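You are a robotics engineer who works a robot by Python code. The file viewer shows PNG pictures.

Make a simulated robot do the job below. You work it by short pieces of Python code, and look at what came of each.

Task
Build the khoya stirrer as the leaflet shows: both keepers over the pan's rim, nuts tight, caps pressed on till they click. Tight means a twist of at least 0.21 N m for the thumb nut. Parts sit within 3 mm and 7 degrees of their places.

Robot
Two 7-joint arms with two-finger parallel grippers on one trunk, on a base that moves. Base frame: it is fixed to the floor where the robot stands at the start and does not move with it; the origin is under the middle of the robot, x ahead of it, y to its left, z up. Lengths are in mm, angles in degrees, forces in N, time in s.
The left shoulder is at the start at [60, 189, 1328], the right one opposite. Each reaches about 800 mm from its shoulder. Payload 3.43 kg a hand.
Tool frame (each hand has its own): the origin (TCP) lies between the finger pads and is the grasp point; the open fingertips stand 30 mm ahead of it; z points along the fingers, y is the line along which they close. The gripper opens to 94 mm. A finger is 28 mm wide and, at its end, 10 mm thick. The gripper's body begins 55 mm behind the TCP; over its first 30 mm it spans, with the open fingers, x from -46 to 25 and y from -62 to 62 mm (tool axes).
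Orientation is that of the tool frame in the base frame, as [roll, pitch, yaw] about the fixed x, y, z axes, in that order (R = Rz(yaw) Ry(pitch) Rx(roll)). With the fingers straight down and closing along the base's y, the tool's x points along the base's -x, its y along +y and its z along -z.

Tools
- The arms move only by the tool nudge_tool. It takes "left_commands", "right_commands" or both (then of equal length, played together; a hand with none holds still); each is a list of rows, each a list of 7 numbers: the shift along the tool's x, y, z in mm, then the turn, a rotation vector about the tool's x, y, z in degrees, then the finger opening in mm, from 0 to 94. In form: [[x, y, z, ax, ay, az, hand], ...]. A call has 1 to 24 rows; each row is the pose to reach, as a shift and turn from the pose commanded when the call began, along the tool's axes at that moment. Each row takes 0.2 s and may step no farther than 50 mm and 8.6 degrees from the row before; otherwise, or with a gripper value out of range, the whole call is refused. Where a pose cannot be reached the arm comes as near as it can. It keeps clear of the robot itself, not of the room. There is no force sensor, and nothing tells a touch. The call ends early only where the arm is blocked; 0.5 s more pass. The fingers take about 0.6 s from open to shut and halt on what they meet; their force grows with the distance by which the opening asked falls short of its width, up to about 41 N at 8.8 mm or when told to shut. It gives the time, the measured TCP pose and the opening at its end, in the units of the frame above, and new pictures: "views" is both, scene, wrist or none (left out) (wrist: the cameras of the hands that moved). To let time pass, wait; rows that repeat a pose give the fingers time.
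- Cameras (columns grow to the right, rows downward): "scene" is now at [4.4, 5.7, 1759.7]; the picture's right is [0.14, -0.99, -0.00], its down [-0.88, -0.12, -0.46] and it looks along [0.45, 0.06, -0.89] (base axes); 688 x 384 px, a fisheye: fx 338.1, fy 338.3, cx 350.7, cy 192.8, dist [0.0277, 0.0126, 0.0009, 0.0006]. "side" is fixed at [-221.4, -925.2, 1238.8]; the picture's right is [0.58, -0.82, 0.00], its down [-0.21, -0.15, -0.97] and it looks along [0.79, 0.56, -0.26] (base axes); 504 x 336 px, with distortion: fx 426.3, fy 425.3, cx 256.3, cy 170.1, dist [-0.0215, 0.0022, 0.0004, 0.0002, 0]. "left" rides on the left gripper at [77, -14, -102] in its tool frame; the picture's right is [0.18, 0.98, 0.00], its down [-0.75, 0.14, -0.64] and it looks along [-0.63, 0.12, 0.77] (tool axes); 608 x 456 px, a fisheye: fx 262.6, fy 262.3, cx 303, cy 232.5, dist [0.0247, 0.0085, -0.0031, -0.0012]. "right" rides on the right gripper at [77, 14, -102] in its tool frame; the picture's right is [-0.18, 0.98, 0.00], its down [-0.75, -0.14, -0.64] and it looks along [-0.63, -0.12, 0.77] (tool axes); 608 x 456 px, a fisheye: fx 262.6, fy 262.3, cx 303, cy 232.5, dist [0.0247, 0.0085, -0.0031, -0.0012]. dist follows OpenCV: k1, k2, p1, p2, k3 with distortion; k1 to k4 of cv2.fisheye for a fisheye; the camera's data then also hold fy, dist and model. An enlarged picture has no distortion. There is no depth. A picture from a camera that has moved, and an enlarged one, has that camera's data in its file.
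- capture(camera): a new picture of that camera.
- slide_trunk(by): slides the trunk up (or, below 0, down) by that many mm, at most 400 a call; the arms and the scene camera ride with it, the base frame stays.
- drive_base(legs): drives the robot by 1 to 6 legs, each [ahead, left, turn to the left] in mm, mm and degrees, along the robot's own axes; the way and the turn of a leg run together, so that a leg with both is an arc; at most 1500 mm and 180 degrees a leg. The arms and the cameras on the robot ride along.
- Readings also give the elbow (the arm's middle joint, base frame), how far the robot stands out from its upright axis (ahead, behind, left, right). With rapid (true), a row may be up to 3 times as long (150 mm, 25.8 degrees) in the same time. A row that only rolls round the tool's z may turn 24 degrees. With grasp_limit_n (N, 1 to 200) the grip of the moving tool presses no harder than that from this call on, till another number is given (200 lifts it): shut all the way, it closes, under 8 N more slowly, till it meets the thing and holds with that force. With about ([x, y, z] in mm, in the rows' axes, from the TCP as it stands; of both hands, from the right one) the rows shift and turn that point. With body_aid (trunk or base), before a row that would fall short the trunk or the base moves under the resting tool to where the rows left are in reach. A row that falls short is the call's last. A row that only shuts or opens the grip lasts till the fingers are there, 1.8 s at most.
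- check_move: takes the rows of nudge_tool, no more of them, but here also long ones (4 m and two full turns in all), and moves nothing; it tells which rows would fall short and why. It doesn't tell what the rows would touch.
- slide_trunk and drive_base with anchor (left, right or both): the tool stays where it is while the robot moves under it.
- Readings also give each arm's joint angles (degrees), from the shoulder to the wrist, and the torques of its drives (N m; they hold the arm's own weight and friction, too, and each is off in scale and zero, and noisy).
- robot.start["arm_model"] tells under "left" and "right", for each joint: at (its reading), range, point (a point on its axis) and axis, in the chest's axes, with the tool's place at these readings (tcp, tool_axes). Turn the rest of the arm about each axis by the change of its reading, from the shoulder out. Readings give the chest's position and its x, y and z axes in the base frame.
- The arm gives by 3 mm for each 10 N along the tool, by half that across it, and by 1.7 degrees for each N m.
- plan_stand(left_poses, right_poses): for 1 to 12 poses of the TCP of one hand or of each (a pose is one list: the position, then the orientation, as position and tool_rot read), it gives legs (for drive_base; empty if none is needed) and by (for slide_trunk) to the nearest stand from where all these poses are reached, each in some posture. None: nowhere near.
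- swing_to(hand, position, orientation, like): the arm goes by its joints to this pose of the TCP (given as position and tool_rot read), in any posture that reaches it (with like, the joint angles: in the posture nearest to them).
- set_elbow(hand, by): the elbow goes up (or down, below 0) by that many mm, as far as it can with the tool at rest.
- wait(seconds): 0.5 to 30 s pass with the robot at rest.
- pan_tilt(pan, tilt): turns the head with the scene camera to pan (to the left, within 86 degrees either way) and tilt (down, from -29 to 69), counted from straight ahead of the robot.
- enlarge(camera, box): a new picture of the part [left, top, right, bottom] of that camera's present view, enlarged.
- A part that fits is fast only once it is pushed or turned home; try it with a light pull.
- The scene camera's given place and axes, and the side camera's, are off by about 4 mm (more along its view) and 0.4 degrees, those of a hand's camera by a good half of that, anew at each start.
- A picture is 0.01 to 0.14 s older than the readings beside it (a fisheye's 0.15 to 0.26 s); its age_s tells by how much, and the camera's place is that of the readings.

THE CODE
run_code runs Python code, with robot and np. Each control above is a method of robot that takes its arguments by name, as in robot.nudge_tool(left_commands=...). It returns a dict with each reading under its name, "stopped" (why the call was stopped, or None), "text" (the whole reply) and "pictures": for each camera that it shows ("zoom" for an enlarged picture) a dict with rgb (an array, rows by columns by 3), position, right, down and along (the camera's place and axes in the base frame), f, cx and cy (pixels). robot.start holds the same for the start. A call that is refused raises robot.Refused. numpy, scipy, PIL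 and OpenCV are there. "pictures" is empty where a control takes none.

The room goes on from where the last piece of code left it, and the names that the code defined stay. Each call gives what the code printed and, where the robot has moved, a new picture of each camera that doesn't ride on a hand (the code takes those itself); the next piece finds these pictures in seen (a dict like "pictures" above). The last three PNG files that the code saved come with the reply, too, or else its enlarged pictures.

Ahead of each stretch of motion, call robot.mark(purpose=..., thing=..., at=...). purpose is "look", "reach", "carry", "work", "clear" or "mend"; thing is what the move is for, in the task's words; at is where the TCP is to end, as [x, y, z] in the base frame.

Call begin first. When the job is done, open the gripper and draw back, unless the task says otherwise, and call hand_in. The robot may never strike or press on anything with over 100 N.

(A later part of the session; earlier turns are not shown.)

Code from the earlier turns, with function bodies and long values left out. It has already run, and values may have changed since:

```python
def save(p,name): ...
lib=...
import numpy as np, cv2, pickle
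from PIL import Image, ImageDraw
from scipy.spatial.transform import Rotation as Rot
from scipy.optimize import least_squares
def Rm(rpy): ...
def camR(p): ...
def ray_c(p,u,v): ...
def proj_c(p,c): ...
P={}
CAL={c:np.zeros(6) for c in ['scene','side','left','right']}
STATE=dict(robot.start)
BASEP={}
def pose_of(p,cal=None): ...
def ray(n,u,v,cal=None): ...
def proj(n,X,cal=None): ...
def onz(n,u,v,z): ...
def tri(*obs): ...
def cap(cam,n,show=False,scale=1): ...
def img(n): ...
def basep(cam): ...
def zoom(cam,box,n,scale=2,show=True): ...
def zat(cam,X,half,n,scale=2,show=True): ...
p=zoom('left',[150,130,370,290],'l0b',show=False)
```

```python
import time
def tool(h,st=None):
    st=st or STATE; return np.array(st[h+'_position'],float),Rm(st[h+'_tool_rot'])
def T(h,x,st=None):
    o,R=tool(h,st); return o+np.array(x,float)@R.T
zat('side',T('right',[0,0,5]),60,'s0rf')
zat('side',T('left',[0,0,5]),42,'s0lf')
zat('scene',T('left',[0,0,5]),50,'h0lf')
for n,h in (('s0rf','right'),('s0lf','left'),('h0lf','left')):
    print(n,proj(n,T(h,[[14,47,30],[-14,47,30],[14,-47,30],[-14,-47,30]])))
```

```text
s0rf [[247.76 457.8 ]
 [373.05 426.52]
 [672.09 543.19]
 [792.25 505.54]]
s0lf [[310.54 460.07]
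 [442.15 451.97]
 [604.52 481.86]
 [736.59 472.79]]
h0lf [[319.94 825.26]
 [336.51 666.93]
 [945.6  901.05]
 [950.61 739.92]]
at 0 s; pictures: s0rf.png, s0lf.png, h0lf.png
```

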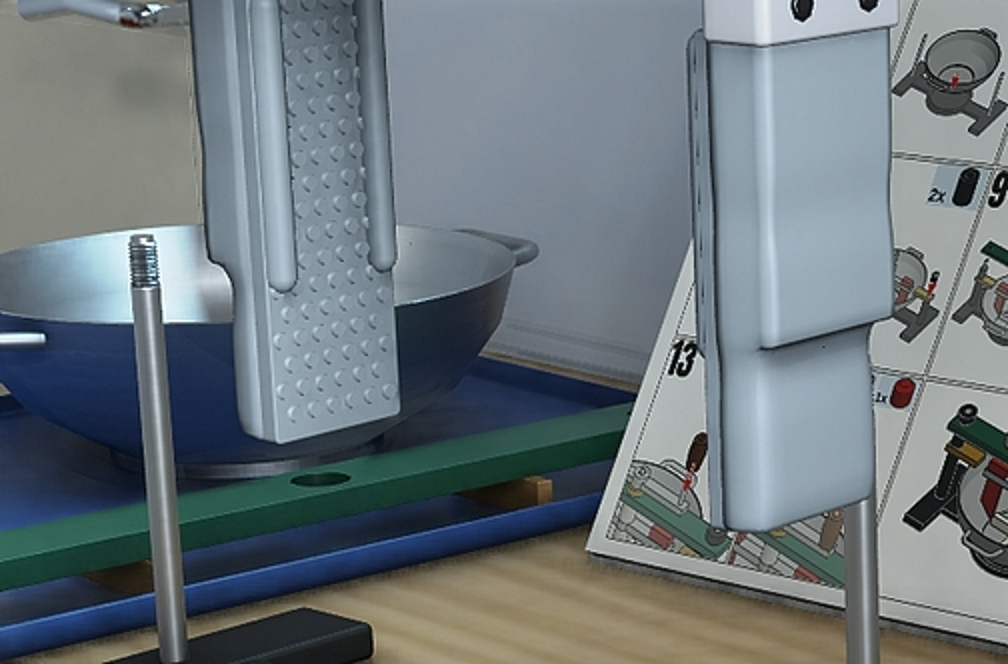

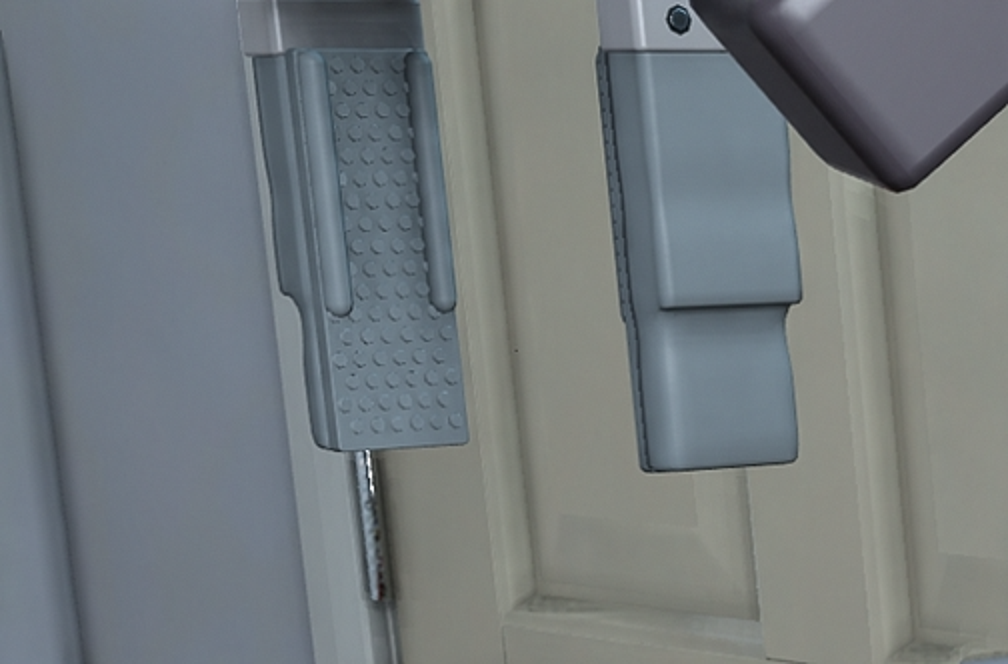

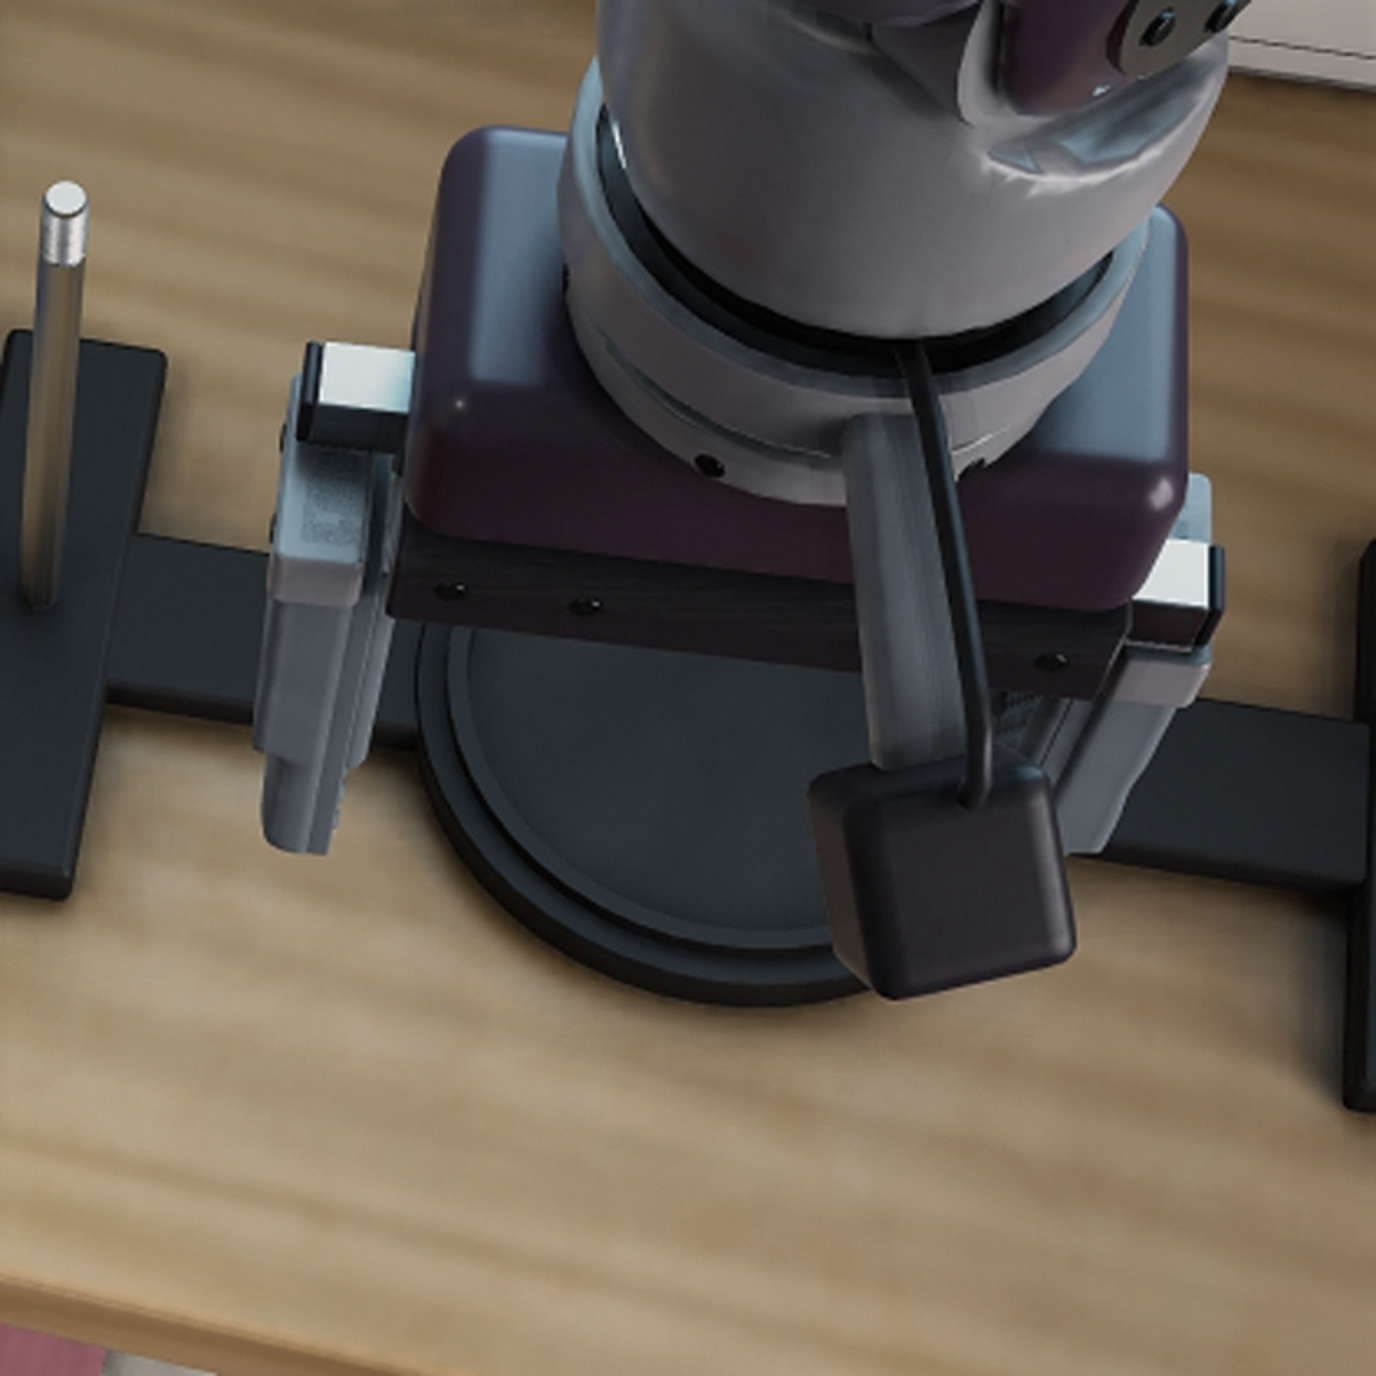

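```python
zoom('left',[150,140,250,270],'l0f1')
zoom('left',[340,170,450,290],'l0f2')
zoom('right',[150,140,460,300],'r0f')
for n,h in (('l0f1','left'),('l0f2','left'),('r0f','right')):
    print(n,proj(n,T(h,[[14,47,30],[-14,47,30],[14,-47,30],[-14,-47,30]])))
```

```text
l0f1 [[2244.5   484.23]
 [2105.14  792.75]
 [ 888.22  247.01]
 [ 891.92  604.37]]
l0f2 [[  470.42   200.69]
 [  315.67   543.27]
 [-1035.54   -62.71]
 [-1031.42   334.09]]
r0f [[880.55 377.95]
 [877.88 530.88]
 [308.7  479.02]
 [367.39 610.64]]
at 0 s; pictures: l0f1.png, l0f2.png, r0f.png
```

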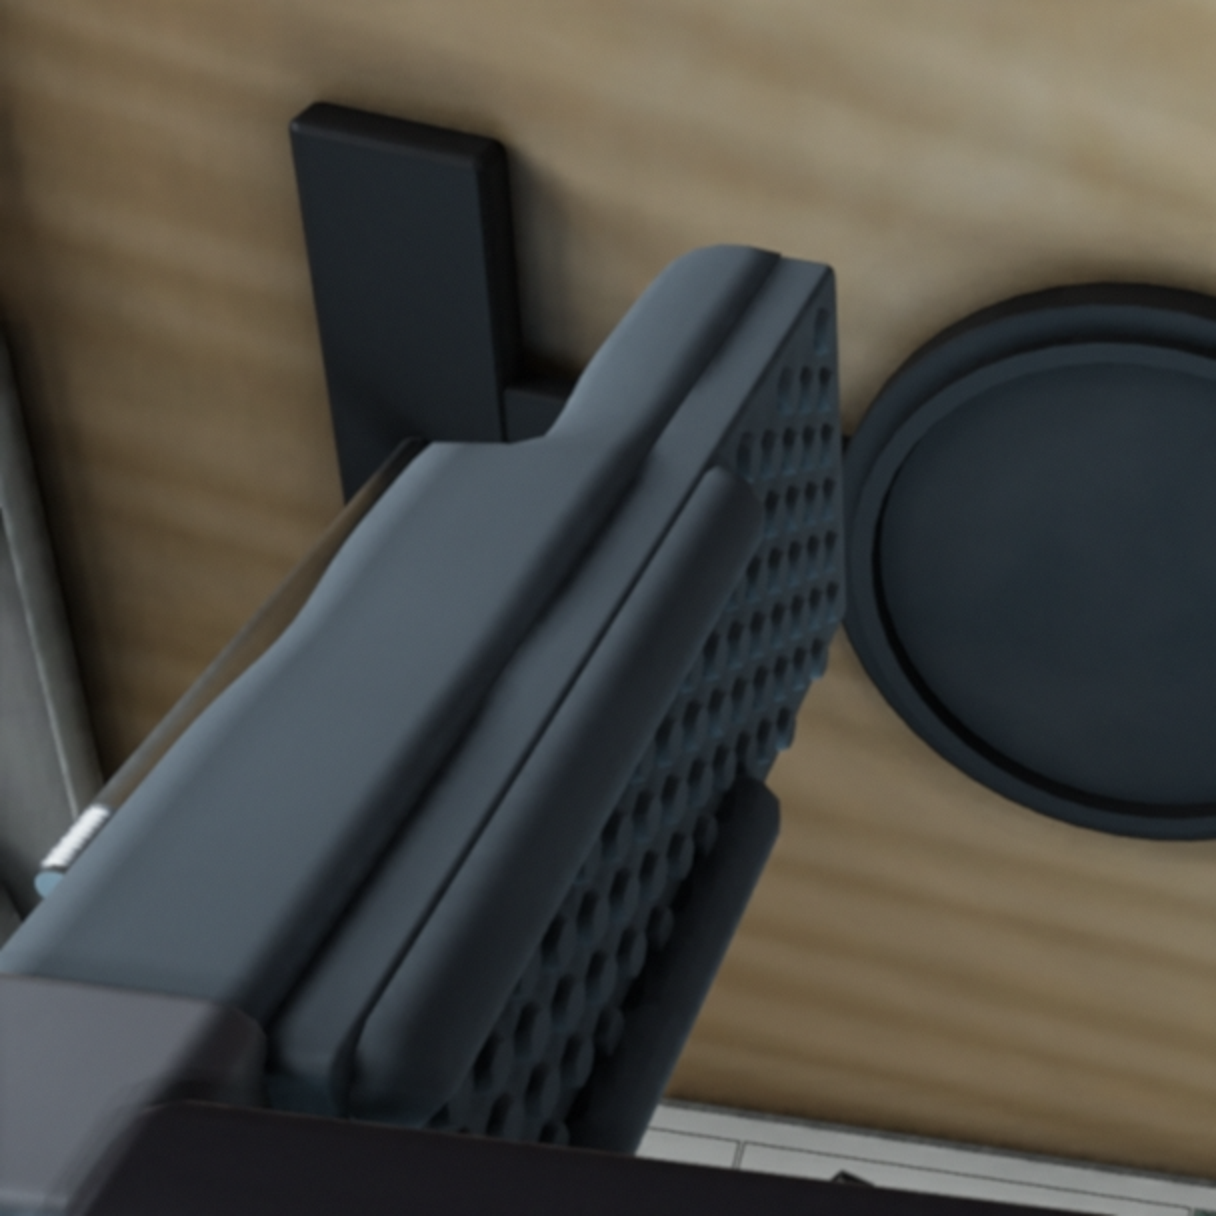

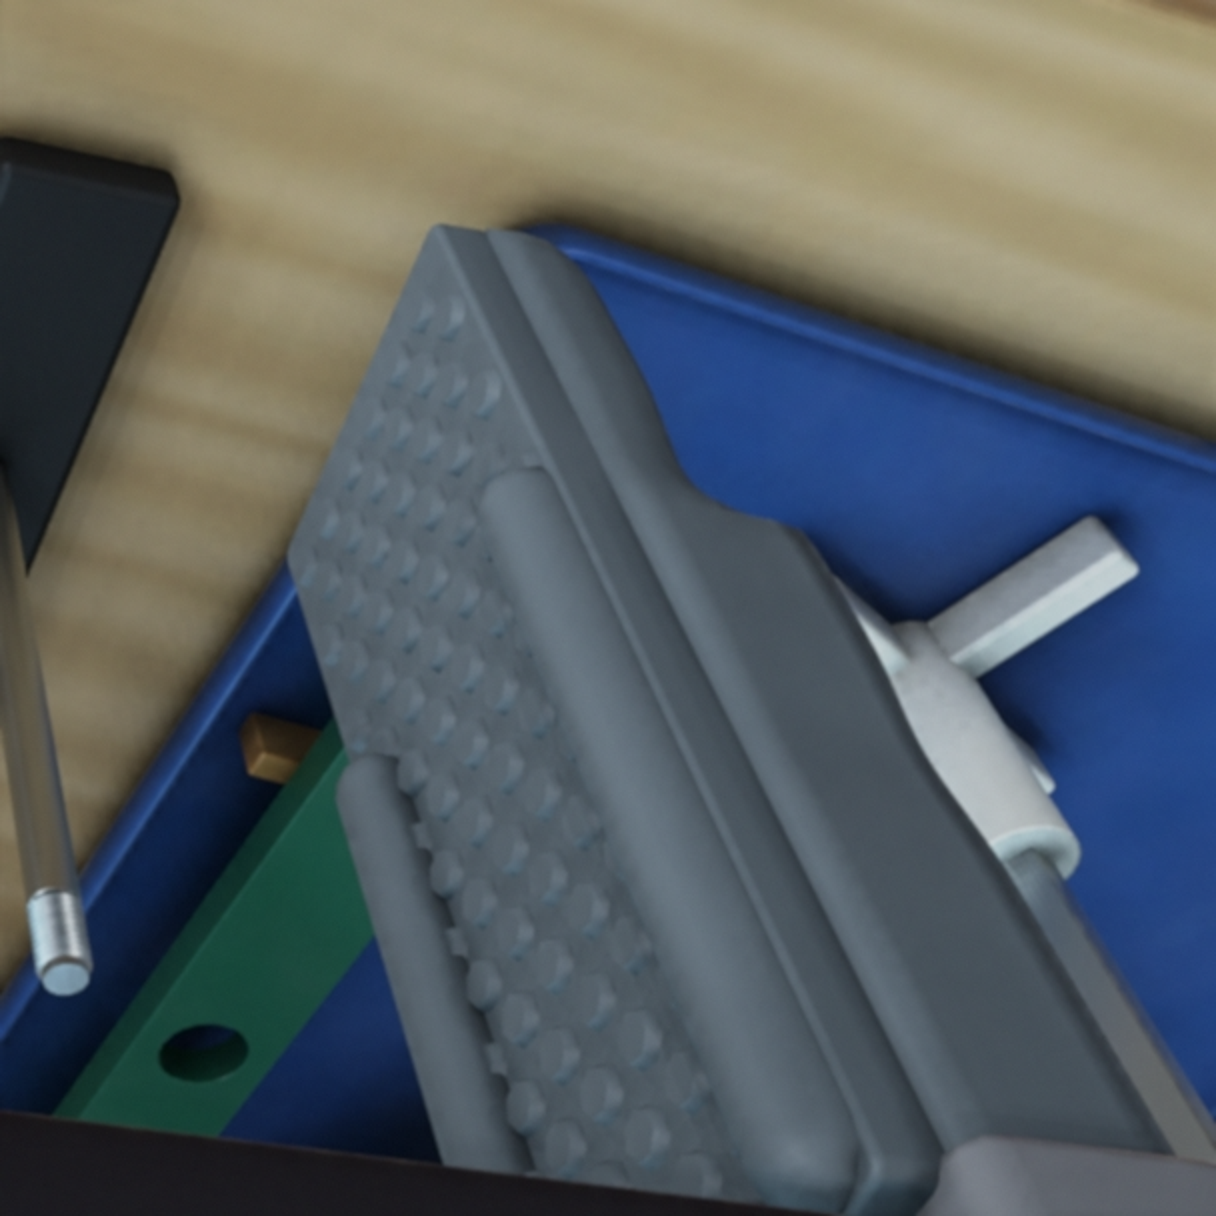

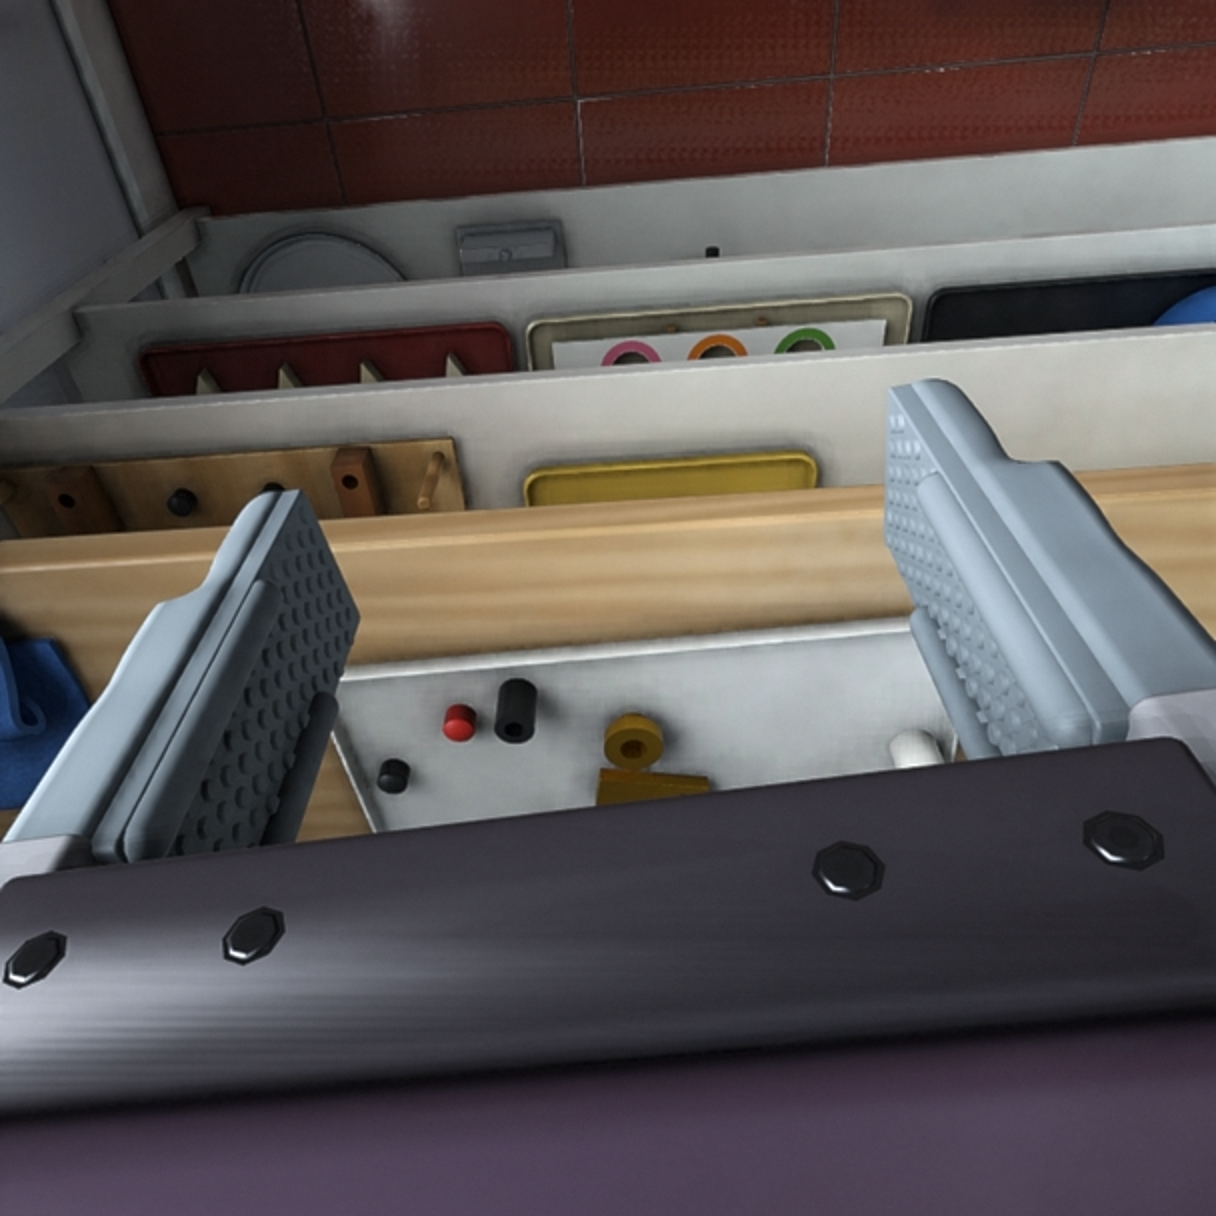

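```python
zoom('left',[20,105,140,215],'l0r')
zoom('right',[520,200,608,300],'r0l')
zoom('right',[225,225,330,285],'r0r')
```

```text
at 0 s; pictures: l0r.png, r0l.png, r0r.png
```

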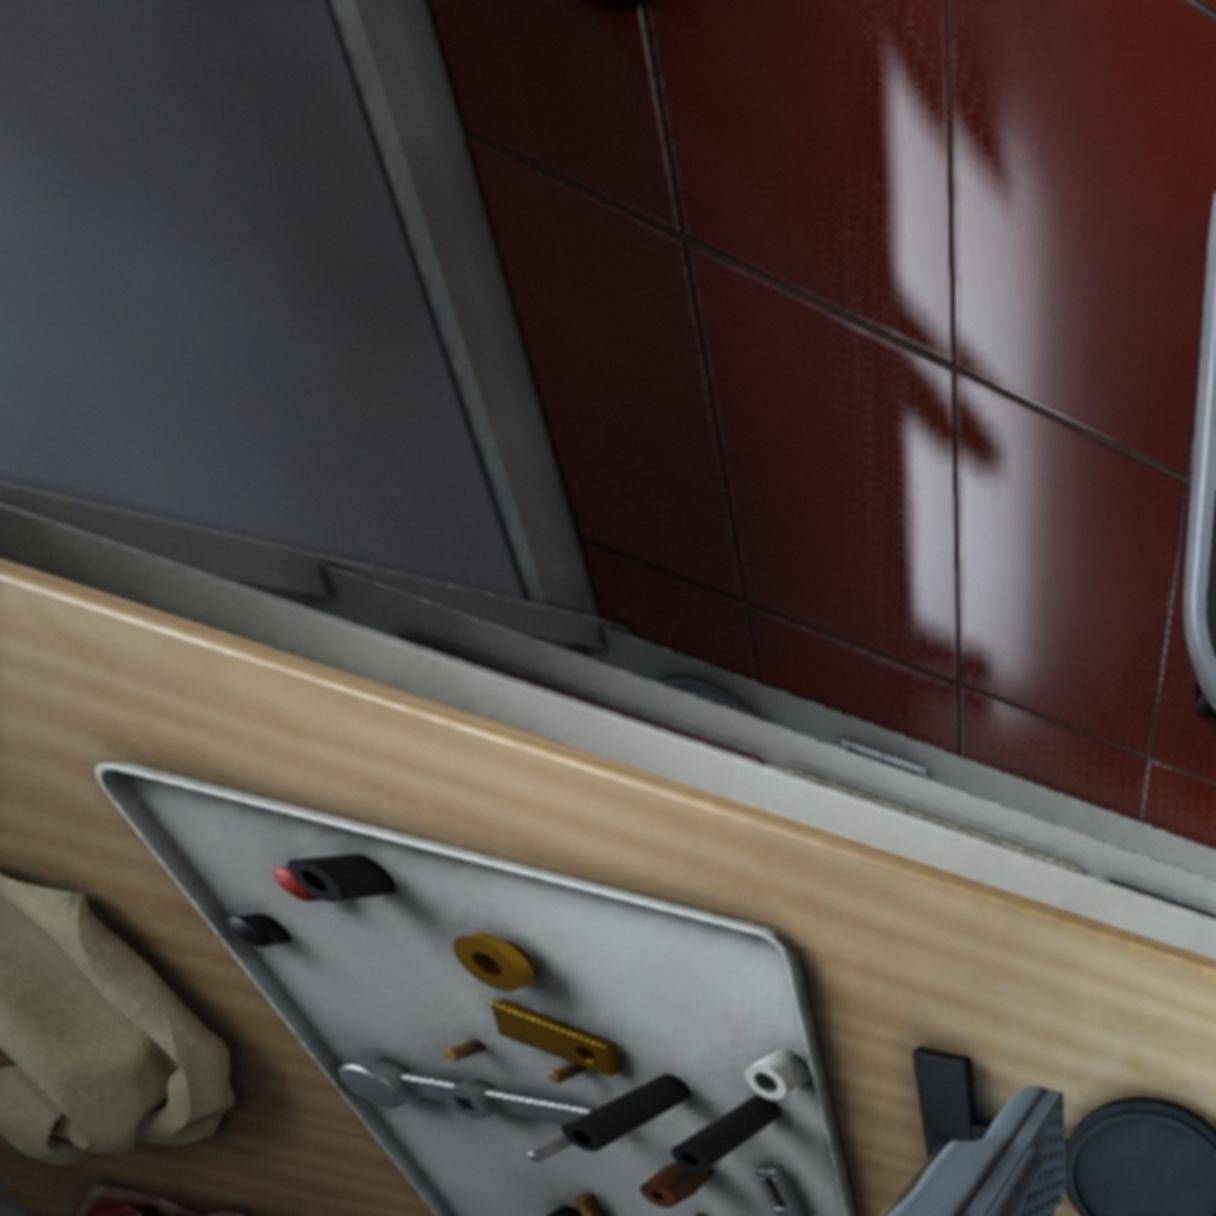

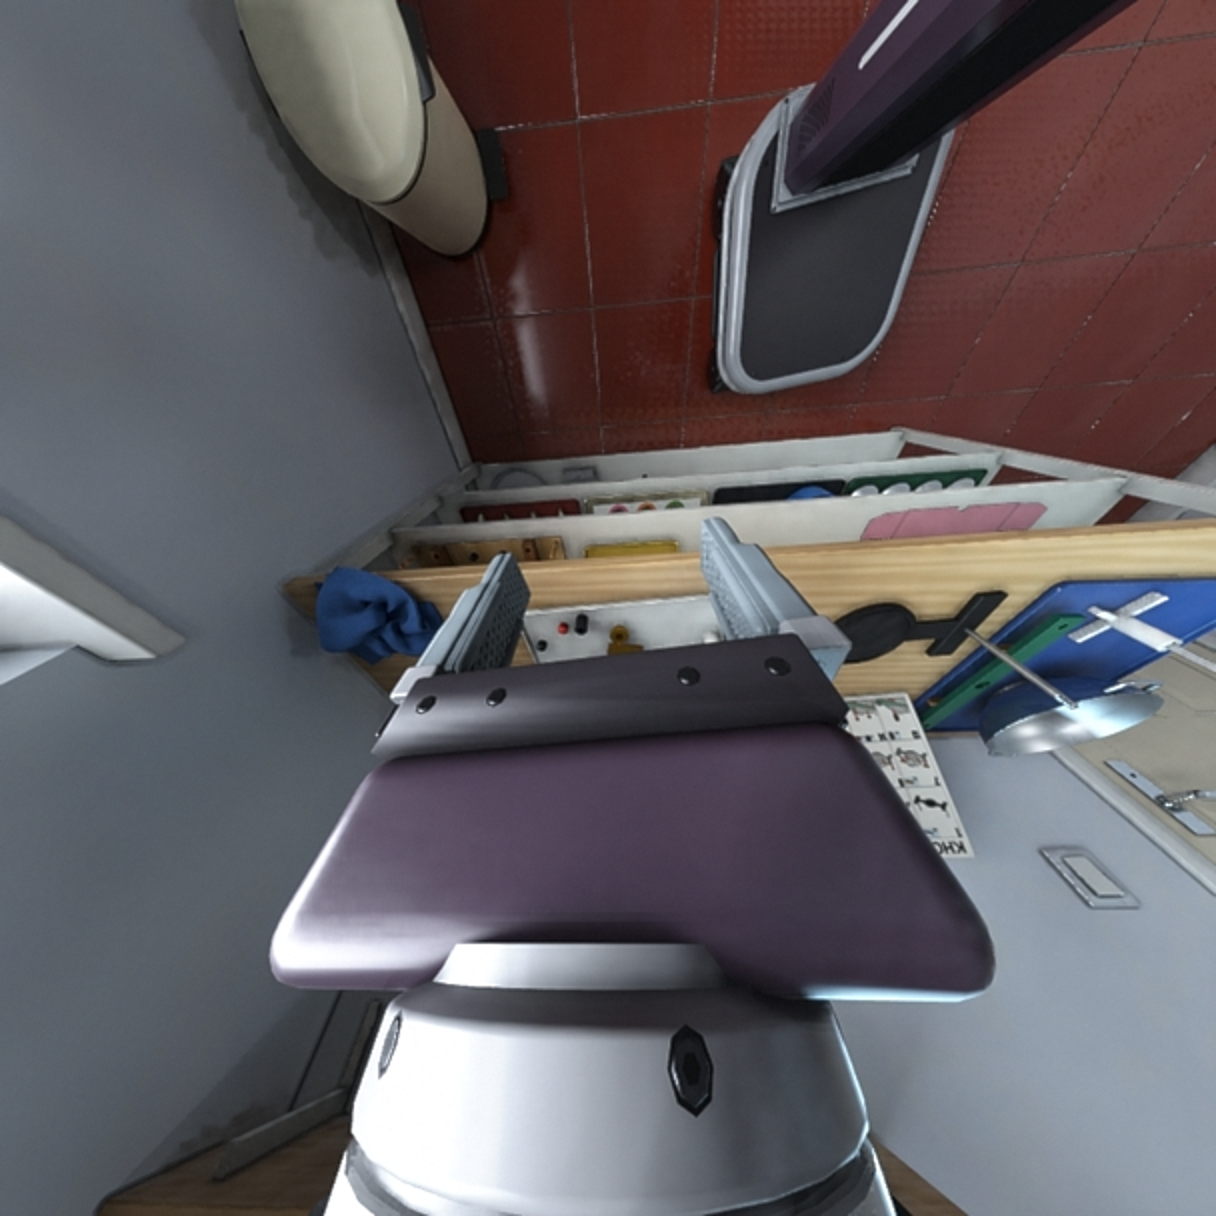

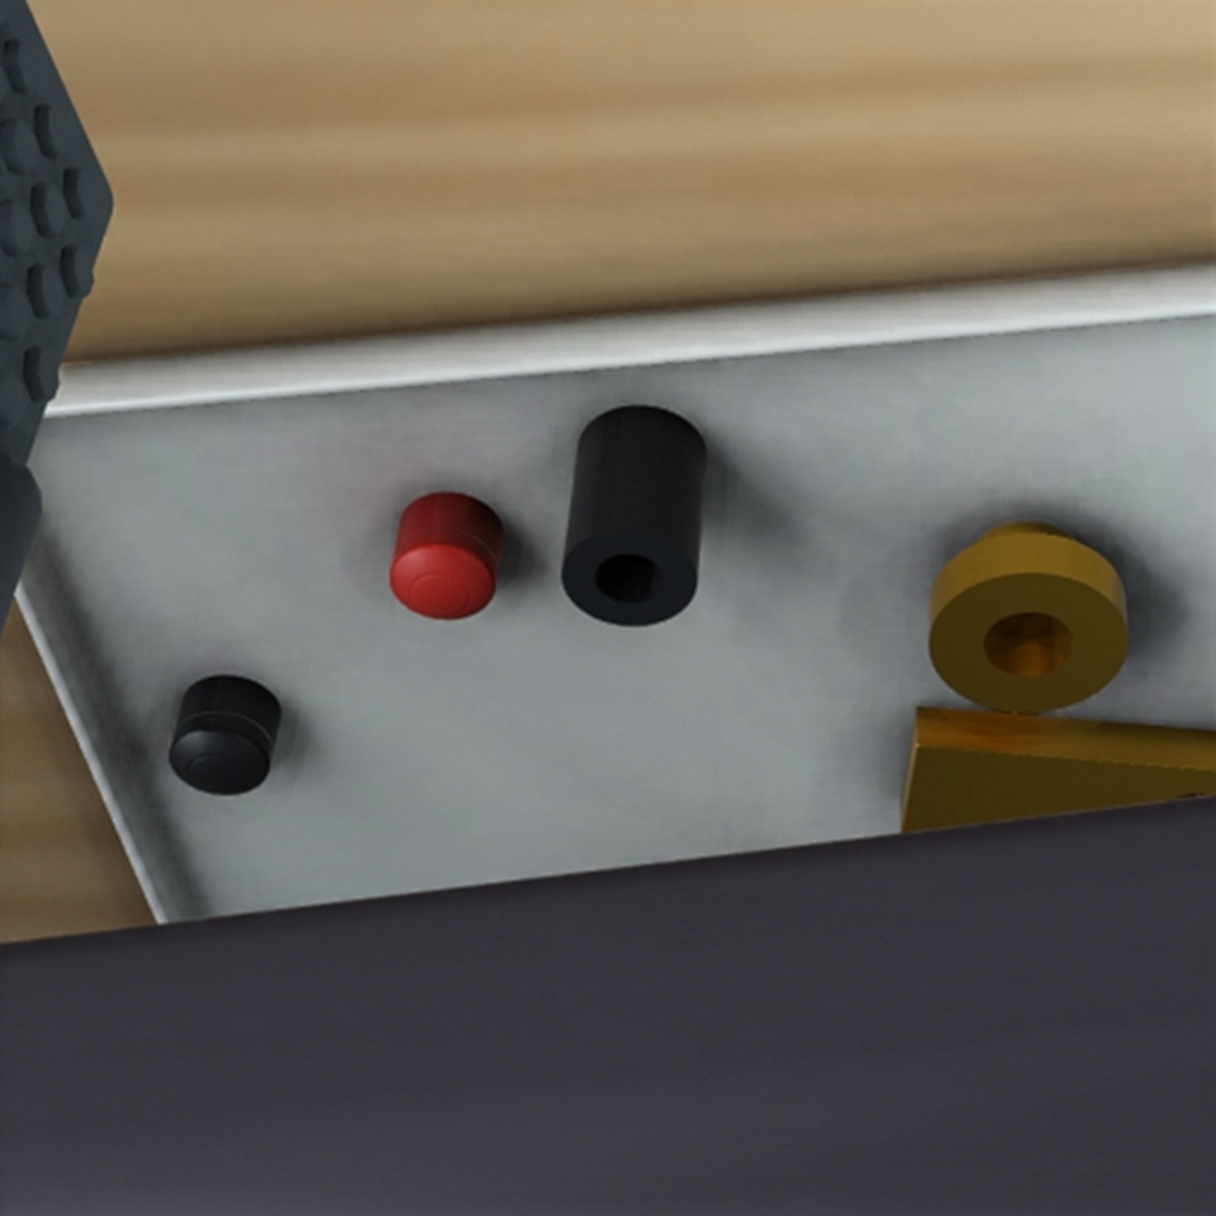

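```python
OBS={}   # world point name -> list of (pic,u,v,sigma)
FOBS=[]  # (pic,hand,sx,sy,u,v,sigma) fingertip corners
def add(name,*obs,s=1.5):
    for o in obs: OBS.setdefault(name,[]).append(tuple(o) if len(o)==4 else (*o,s))
add('studL',('s0rf',142,237),('h0lf',65,199),('l0f2',66,977),('s0b',216,48),('h0b',476,496),('l0b',1068,926),('r0l',1073,706))
add('studR',('h0b',1241,610),('h0r',28,578),('l0f1',47,883,3))
add('br_c',('s0rf',320,479),('l0f2',204,1052),('s0b',352,232),('l0b',1142,966),('r0l',982,686))
add('br_n',('s0l',445,386),('h0b',211,630),('r0l',1062,622))
add('bush',('s0r',371,403),('h0r',637,1065),('r0f',633,747),('r0r',1029,644),('l0r',486,963))
add('sp1',('s0r',448,440),('h0r',838,1167),('r0r',629,578),('l0r',314,879))
add('slv1',('s0r',241,186),('h0r',338,746),('l0r',692,1155))
add('slv2',('s0r',338,208),('h0r',517,776),('l0r',582,1134))
add('white',('s0r',157,284),('h0r',206,888),('l0r',766,1081))
add('crank',('s0r',622,365),('h0r',800,826),('l0r',466,1101))
add('crankpin',('s0r',477,244),('h0r',649,734),('l0r',532,1155))
add('grip',('s0r',420,239),('h0r',469,663),('l0r',658,1194))
add('nut1',('s0r',693,219),('h0r',587,338))
add('nut2',('s0r',920,254),('h0r',890,345))
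add('sp2',('s0r',698,274),('h0r',759,565))
add('k1',('s0r',390,370),('h0r',543,929),('l0r',585,1053))
add('k2',('s0r',585,260),('h0r',516,493))
add('arm',('s0r',377,234),('h0r',229,526))
FOBS+=[('s0rf','right',1,1,277,443,2),('s0rf','right',-1,1,400,414,2),('s0lf','left',1,1,338,449,2),('s0lf','left',-1,1,469,442,2),('s0lf','left',1,-1,641,470,3),('h0lf','left',1,1,328,854,2),
('l0f1','left',1,-1,831,264,3),('l0f1','left',-1,-1,845,612,4),('l0f2','left',1,1,438,223,3),('l0f2','left',-1,1,288,556,4),
('r0f','right',1,1,890,387,2),('r0f','right',-1,1,884,538,2),('r0f','right',1,-1,300,490,2),('r0f','right',-1,-1,360,617,2)]
CAMS=['scene','side','left','right']
W={}; FG=np.array([13.5,0,30.])
def BA(verbose=True,thr=2.5):
    global FG
    names=[n for n in OBS if len(OBS[n])>=2]
    x0=np.concatenate([CAL[c] for c in CAMS]+[FG]+[tri(*[o[:3] for o in OBS[n]])[0] for n in names])
    sig={'scene':[3,3,5,.35,.35,.35],'side':[3,3,5,.35,.35,.35],'left':[1.7,1.7,3,.2,.2,.2],'right':[1.7,1.7,3,.2,.2,.2]}
    lab=[]
    def res(x,l=False):
        cal={c:x[6*i:6*i+6] for i,c in enumerate(CAMS)}; fg=x[24:27]; r=[]
        for c in CAMS: r+=list(cal[c]/sig[c])
        r+=list((fg-[13.5,0,30])/[.7,.7,.7])
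        def one(pic,X,u,v,s,nm,fl):
            p=P[pic]; d=np.linalg.norm(X-p['position']); k=p['f']*p['scale']/d
            e=(proj(pic,X,cal)-[u,v]); ss=np.hypot(s,fl*k)
            if l: lab.append((nm,pic,e.round(1),(e/k).round(2),np.linalg.norm(e)/ss))
            return list(e/ss)
        for i,n in enumerate(names):
            X=x[27+3*i:30+3*i]
            for pic,u,v,s in OBS[n]: r+=one(pic,X,u,v,s,n,.25)
        for pic,h,sx,sy,u,v,s in FOBS:
            st=P[pic]['state']; X=T(h,[sx*fg[0],sy*(st[h+'_grip_width']/2+fg[1]),fg[2]],st)
            r+=one(pic,X,u,v,s,'f'+h,.1 if P[pic]['cam']==h else .3)
        return np.array(r)
    s=least_squares(res,x0,loss='soft_l1',f_scale=2); x=s.x; r=res(x,True)
    C=np.linalg.inv(s.jac.T@s.jac); sd=np.sqrt(np.diag(C))
    for i,c in enumerate(CAMS):
        CAL[c]=x[6*i:6*i+6].copy()
        if verbose: print(c,CAL[c],'+-',sd[6*i:6*i+6])
    FG=x[24:27].copy()
    for i,n in enumerate(names): W[n]=x[27+3*i:30+3*i].copy()
    if verbose:
        print('FG',FG,'rms',np.sqrt(np.mean(r**2)))
        for i,n in enumerate(names): print(n,W[n],sd[27+3*i:30+3*i])
    for q in lab:
        if q[4]>thr: print('  out',q)
BA(thr=1.5)
```

```text
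scene [-2.67 -0.61 -4.13  0.34  0.03 -0.07] +- [1.59 1.75 2.53 0.13 0.13 0.07]
side [-2.9   0.44  1.5  -0.24 -0.26  0.4 ] +- [0.87 1.12 2.35 0.1  0.07 0.1 ]
left [ 3.03 -0.54 -0.41  0.1  -0.06 -0.15] +- [0.35 0.52 1.05 0.12 0.11 0.06]
right [-0.38 -1.61  1.46 -0.02  0.17  0.07] +- [0.34 0.58 1.07 0.13 0.1  0.11]
FG [13.72  0.93 29.79] rms 0.512797236731373
studL [ 558.01   43.81 1024.65] [1.16 0.89 1.17]
studR [ 537.48 -283.35 1031.23] [2.15 1.35 2.62]
br_c [721.25 147.03 890.13] [2.45 2.   1.99]
br_n [558.1  172.43 890.65] [1.66 1.77 1.75]
bush [ 453.58 -559.62  882.57] [1.27 0.73 1.57]
sp1 [ 416.16 -618.93  893.39] [1.25 0.83 1.59]
slv1 [ 539.55 -428.58  945.08] [1.31 0.83 1.55]
slv2 [ 534.88 -493.19  945.85] [1.34 0.89 1.56]
white [ 501.03 -398.66  893.55] [1.25 0.79 1.58]
crank [ 569.3  -641.73  880.19] [1.72 1.17 1.93]
crankpin [ 572.51 -557.24  927.93] [1.55 1.01 1.72]
grip [ 610.04 -504.47  908.55] [1.65 0.97 1.8 ]
nut1 [ 810.84 -595.38  880.91] [2.73 1.3  2.44]
nut2 [ 825.7  -728.29  880.17] [2.99 1.61 2.63]
sp2 [ 687.04 -639.95  892.32] [2.22 1.26 2.19]
k1 [ 513.32 -538.68  872.31] [1.45 0.96 1.75]
k2 [ 727.63 -558.09  871.47] [2.33 1.16 2.26]
arm [ 692.02 -432.85  873.31] [2.07 0.97 2.09]
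  out ('br_n', 'r0l', array([0.4, 3.9]), array([ 1.31, 12.4 ]), np.float64(2.6294743442065034))
at 0 s; pictures: none, as the robot has not moved
```

```python
print('table front edge',onz('h0b',100,925,860),onz('h0b',1300,1205,860))
print('leaflet bottom',onz('h0b',502,360,860),onz('h0b',1270,467,860))
print('wall',onz('h0r',400,130,860),onz('h0r',1200,280,860))
print('base front corner',tri(('r0l',735,385),('l0r',1195,690)))
for z in (100,200,300): print(z,onz('r0l',770,393,z),onz('r0l',850,372,z),onz('r0l',720,300,z))
print('shelf',onz('r0l',700,447,100))
zoom('side',[105,120,195,180],'s0pan')
zoom('side',[70,115,130,185],'s0sh')
print('shaft top',tri(('s0l',318,82),('l0f2',1300,1300)))
print('hub top',tri(('s0l',337,263),('l0f2',1035,858)))
```

```text
table front edge [404.39 201.58 860.  ] [ 341.37 -360.95  860.  ]
leaflet bottom [776.94  48.44 860.  ] [ 759.63 -371.84  860.  ]
wall [ 946.87 -540.47  860.  ] [ 902.89 -894.16  860.  ]
base front corner (array([ 196.12, -176.2 ,  243.03]), array([4.83, 4.83]))
100 [246.51 -13.49 100.  ] [237.63 219.56 100.  ] [   8.77 -183.76  100.  ]
200 [233.33 -57.77 200.  ] [225.23 154.7  200.  ] [  16.59 -213.    200.  ]
300 [ 220.14 -102.05  300.  ] [212.83  89.83 300.  ] [  24.4  -242.24  300.  ]
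shelf [ 360.87 -229.9   100.  ]
shaft top (array([ 603.26,  316.46, 1024.47]), array([1.43, 1.43]))
hub top (array([575.87, 281.37, 935.62]), array([1.72, 1.72]))
at 0 s; pictures: s0pan.png, s0sh.png
```

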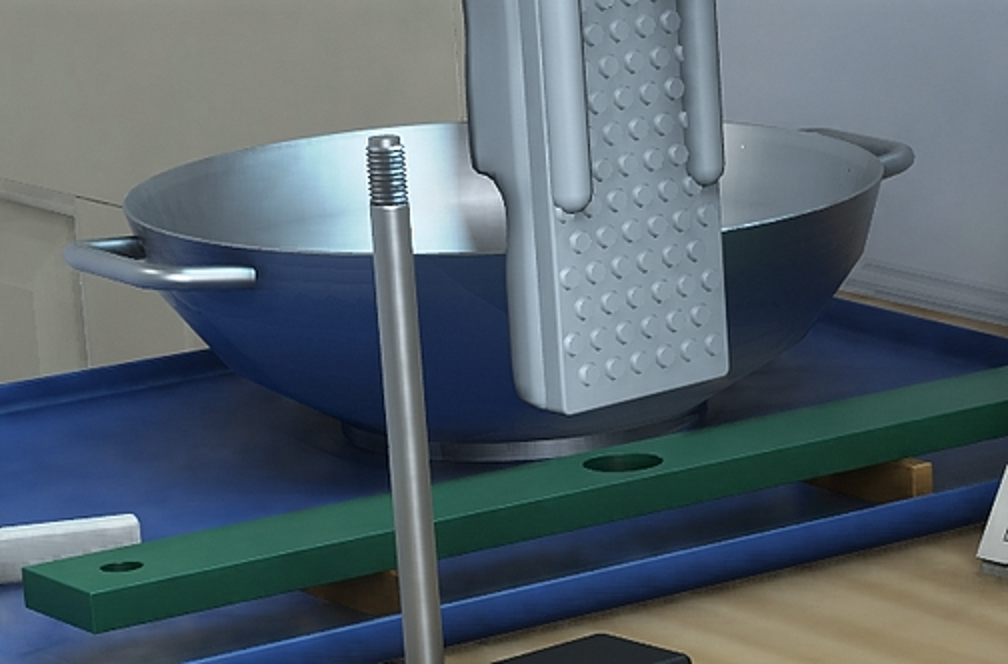

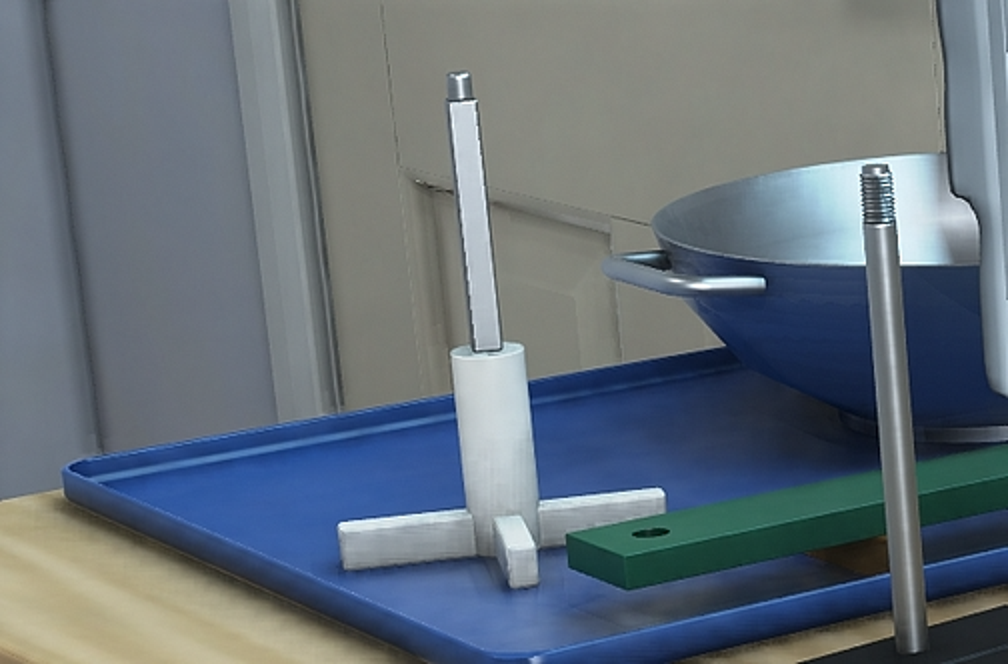

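```python
def circ_res(n,pts,C,r,N=np.array([0,0,1.])):
    # pixel distance of points to the projected circle
    a=np.linspace(0,2*np.pi,721); e1=np.cross(N,[1,0,0]);e1/=np.linalg.norm(e1);e2=np.cross(N,e1)
    q=proj(n,C+r*(np.outer(np.cos(a),e1)+np.outer(np.sin(a),e2))); out=[]
    for p in np.array(pts,float):
        i=np.argmin(((q[:-1]-p)**2).sum(1)); t=q[i+1]-q[i-1 if i else -2]; t/=np.linalg.norm(t)
        out.append(t[0]*(p-q[i])[1]-t[1]*(p-q[i])[0])
    return np.array(out)
rim=[(123,203),(160,233),(250,249),(340,253),(450,252),(780,217),(860,191),(883,168),(860,145),(780,126),(400,127),(300,137),(200,158),(140,183)]
foot=[(450,461),(520,460),(600,451),(370,452),(343,440)]
def f(x): return np.r_[circ_res('s0pan',rim,np.array([x[0],x[1],x[2]]),x[3]),circ_res('s0pan',foot,np.array([x[0],x[1],862.]),x[4])]
s=least_squares(f,[770,280,940,115,55]);print(s.x,s.fun)
PAN=s.x.copy()
print('handle near',onz('s0pan',250,275,PAN[2]-7),onz('s0pan',138,246,PAN[2]-7),onz('s0pan',150,275,PAN[2]-7),onz('s0pan',75,255,PAN[2]-7))
print('handle far',onz('s0pan',905,155,PAN[2]-7),onz('s0pan',830,135,PAN[2]-7))
print('blade ends',[onz('s0sh',u,v,862) for u,v in ((344,570),(510,588),(538,584))], onz('s0sh',665,497,862+16))
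zoom('left',[200,150,320,250],'l0seat')
ring=[(470,556),(490,628),(560,690),(650,707),(740,680),(785,610),(770,510),(700,454),(610,436),(520,466)]
ring2=[(470,680),(520,825),(610,900),(740,932),(820,925)]
def f(x): return np.r_[circ_res('l0b',ring,x[:3],x[3]),circ_res('h0lf',ring2,x[:3],x[3])]
s=least_squares(f,[548,-120,878,55]);print(s.x,s.fun)
```

```text
[822.95 309.04 944.19 124.88  63.25] [-1.07  1.49  1.22 -0.68 -1.92  0.09  0.83  0.16 -0.63 -0.51 -1.1   1.66  1.65 -0.08  0.21 -0.   -0.78  0.8  -0.25]
handle near [693.97 282.27 937.19] [703.47 350.59 937.19] [676.52 308.87 937.19] [683.04 355.53 937.19]
handle far [957.49 256.15 937.19] [971.62 307.73 937.19]
blade ends [array([532.01, 309.52, 862.  ]), array([550.55, 242.13, 862.  ]), array([558.9, 238.4, 862. ])] [618.77 247.06 878.  ]
[ 546.54 -119.86  882.04   62.84] [-0.38  3.29  4.58  0.07 -1.16 -4.74  3.21  0.7  -2.32 -4.49 -3.67  3.05  5.47  0.21 -2.57]
at 0 s; pictures: l0seat.png
```

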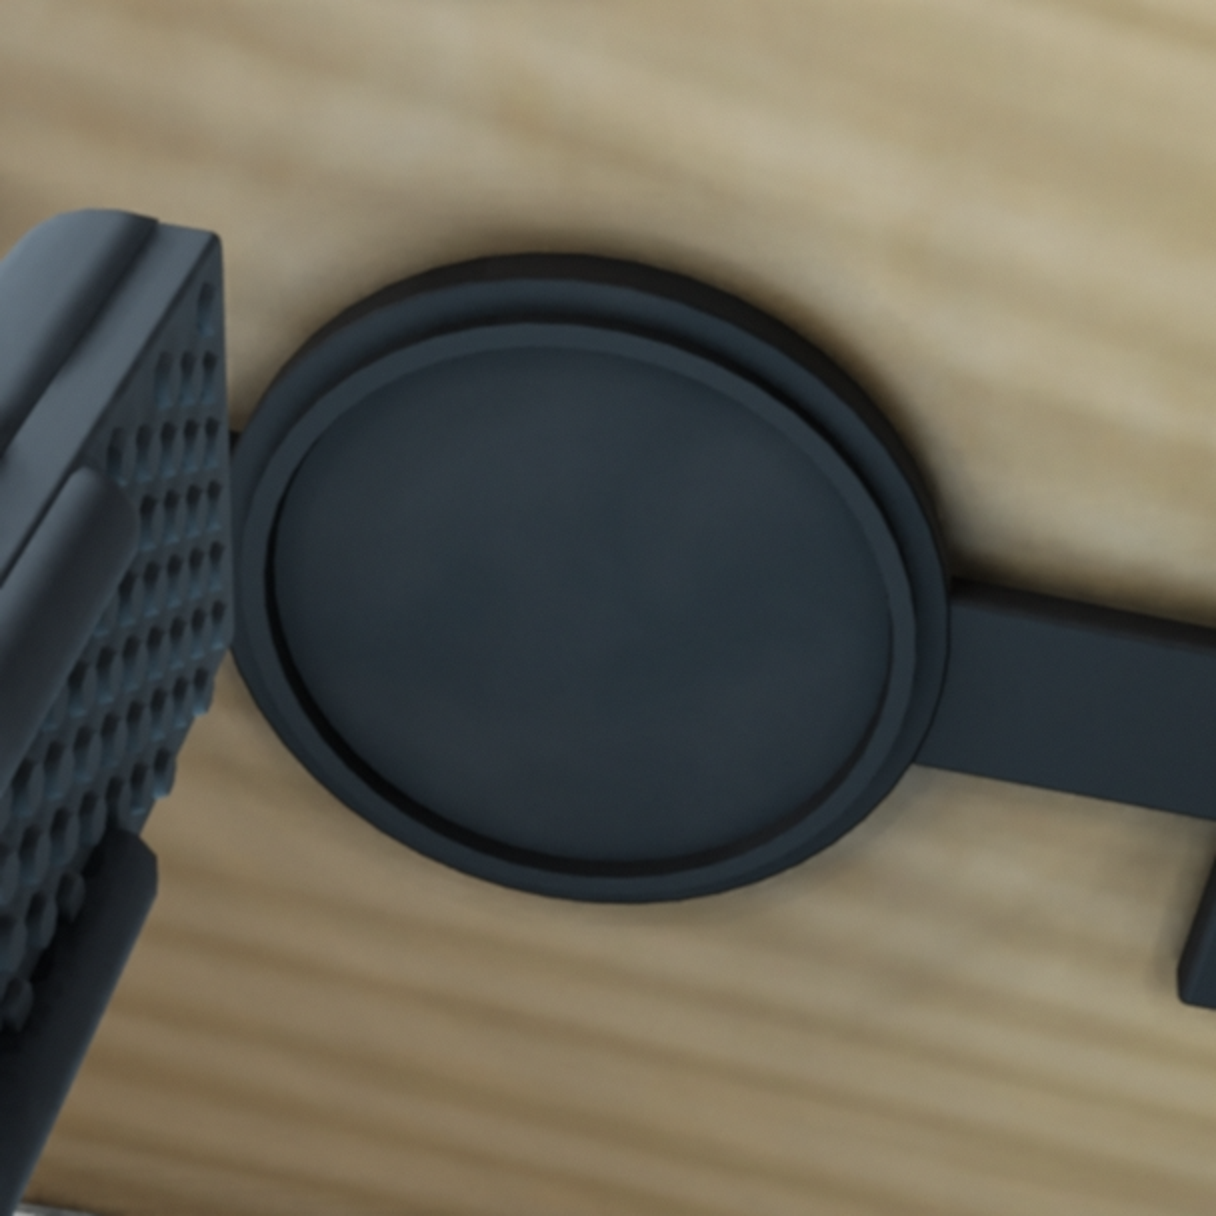

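```python
def Rz(a): return Rot.from_euler('z',a,degrees=True).as_matrix()
def Ry(a): return Rot.from_euler('y',a,degrees=True).as_matrix()
def Rx(a): return Rot.from_euler('x',a,degrees=True).as_matrix()
D0=np.diag([-1.,1,-1])
def Rd(yaw=0,lean=0,side=0):
    # fingers down; yaw about z (0: camera towards -x, closing along y); lean>0: fingers point towards the yaw heading; side>0: fingers point to the left of it
    return Rz(yaw)@Ry(-lean)@Rx(side)@D0
def rpy(R): return [float(x) for x in Rot.from_matrix(R).as_euler('xyz',degrees=True)]
def pose(p,R): return [float(x) for x in p]+rpy(R)
for lean in (0,10,20,30,40):
    r=robot.plan_stand(right_poses=[pose([826,-728,900],Rd(-6,lean))]); print(lean,r['text'])
for lean in (0,10,20,30,40):
    r=robot.plan_stand(right_poses=[pose([811,-595,900],Rd(-6,lean))]); print(lean,r['text'])
for q in [(735,385),(770,393),(850,372),(900,310),(940,180),(720,300),(722,200),(760,120)]: print(onz('r0l',*q,243))
zoom('right',[290,0,520,170],'r0base')
zoom('left',[260,0,420,90],'l0base')
```

```text
0 legs: None
by: None
10 legs: None
by: None
20 legs: [[75.0, -675.0, 0.0], [0.0, 0.0, 90.0]]
by: -200.0
30 legs: [[75.0, -675.0, 0.0], [0.0, 0.0, 90.0]]
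by: -200.0
40 legs: [[75.0, -600.0, 0.0], [0.0, 0.0, 90.0]]
by: -200.0
0 legs: None
by: None
10 legs: None
by: None
20 legs: [[75.0, -600.0, 0.0], [0.0, 0.0, 90.0]]
by: -200.0
30 legs: [[75.0, -525.0, 0.0], [0.0, 0.0, 90.0]]
by: -200.0
40 legs: [[75.0, -450.0, 0.0], [0.0, 0.0, 90.0]]
by: -200.0
[ 191.58 -174.54  243.  ]
[227.66 -76.81 243.  ]
[219.89 126.8  243.  ]
[116.94 205.12 243.  ]
[-68.84 199.53 243.  ]
[  19.95 -225.57  243.  ]
[-124.47 -230.81  243.  ]
[-202.45 -167.27  243.  ]
at 0 s; pictures: scene, side, r0base.png, l0base.png
```

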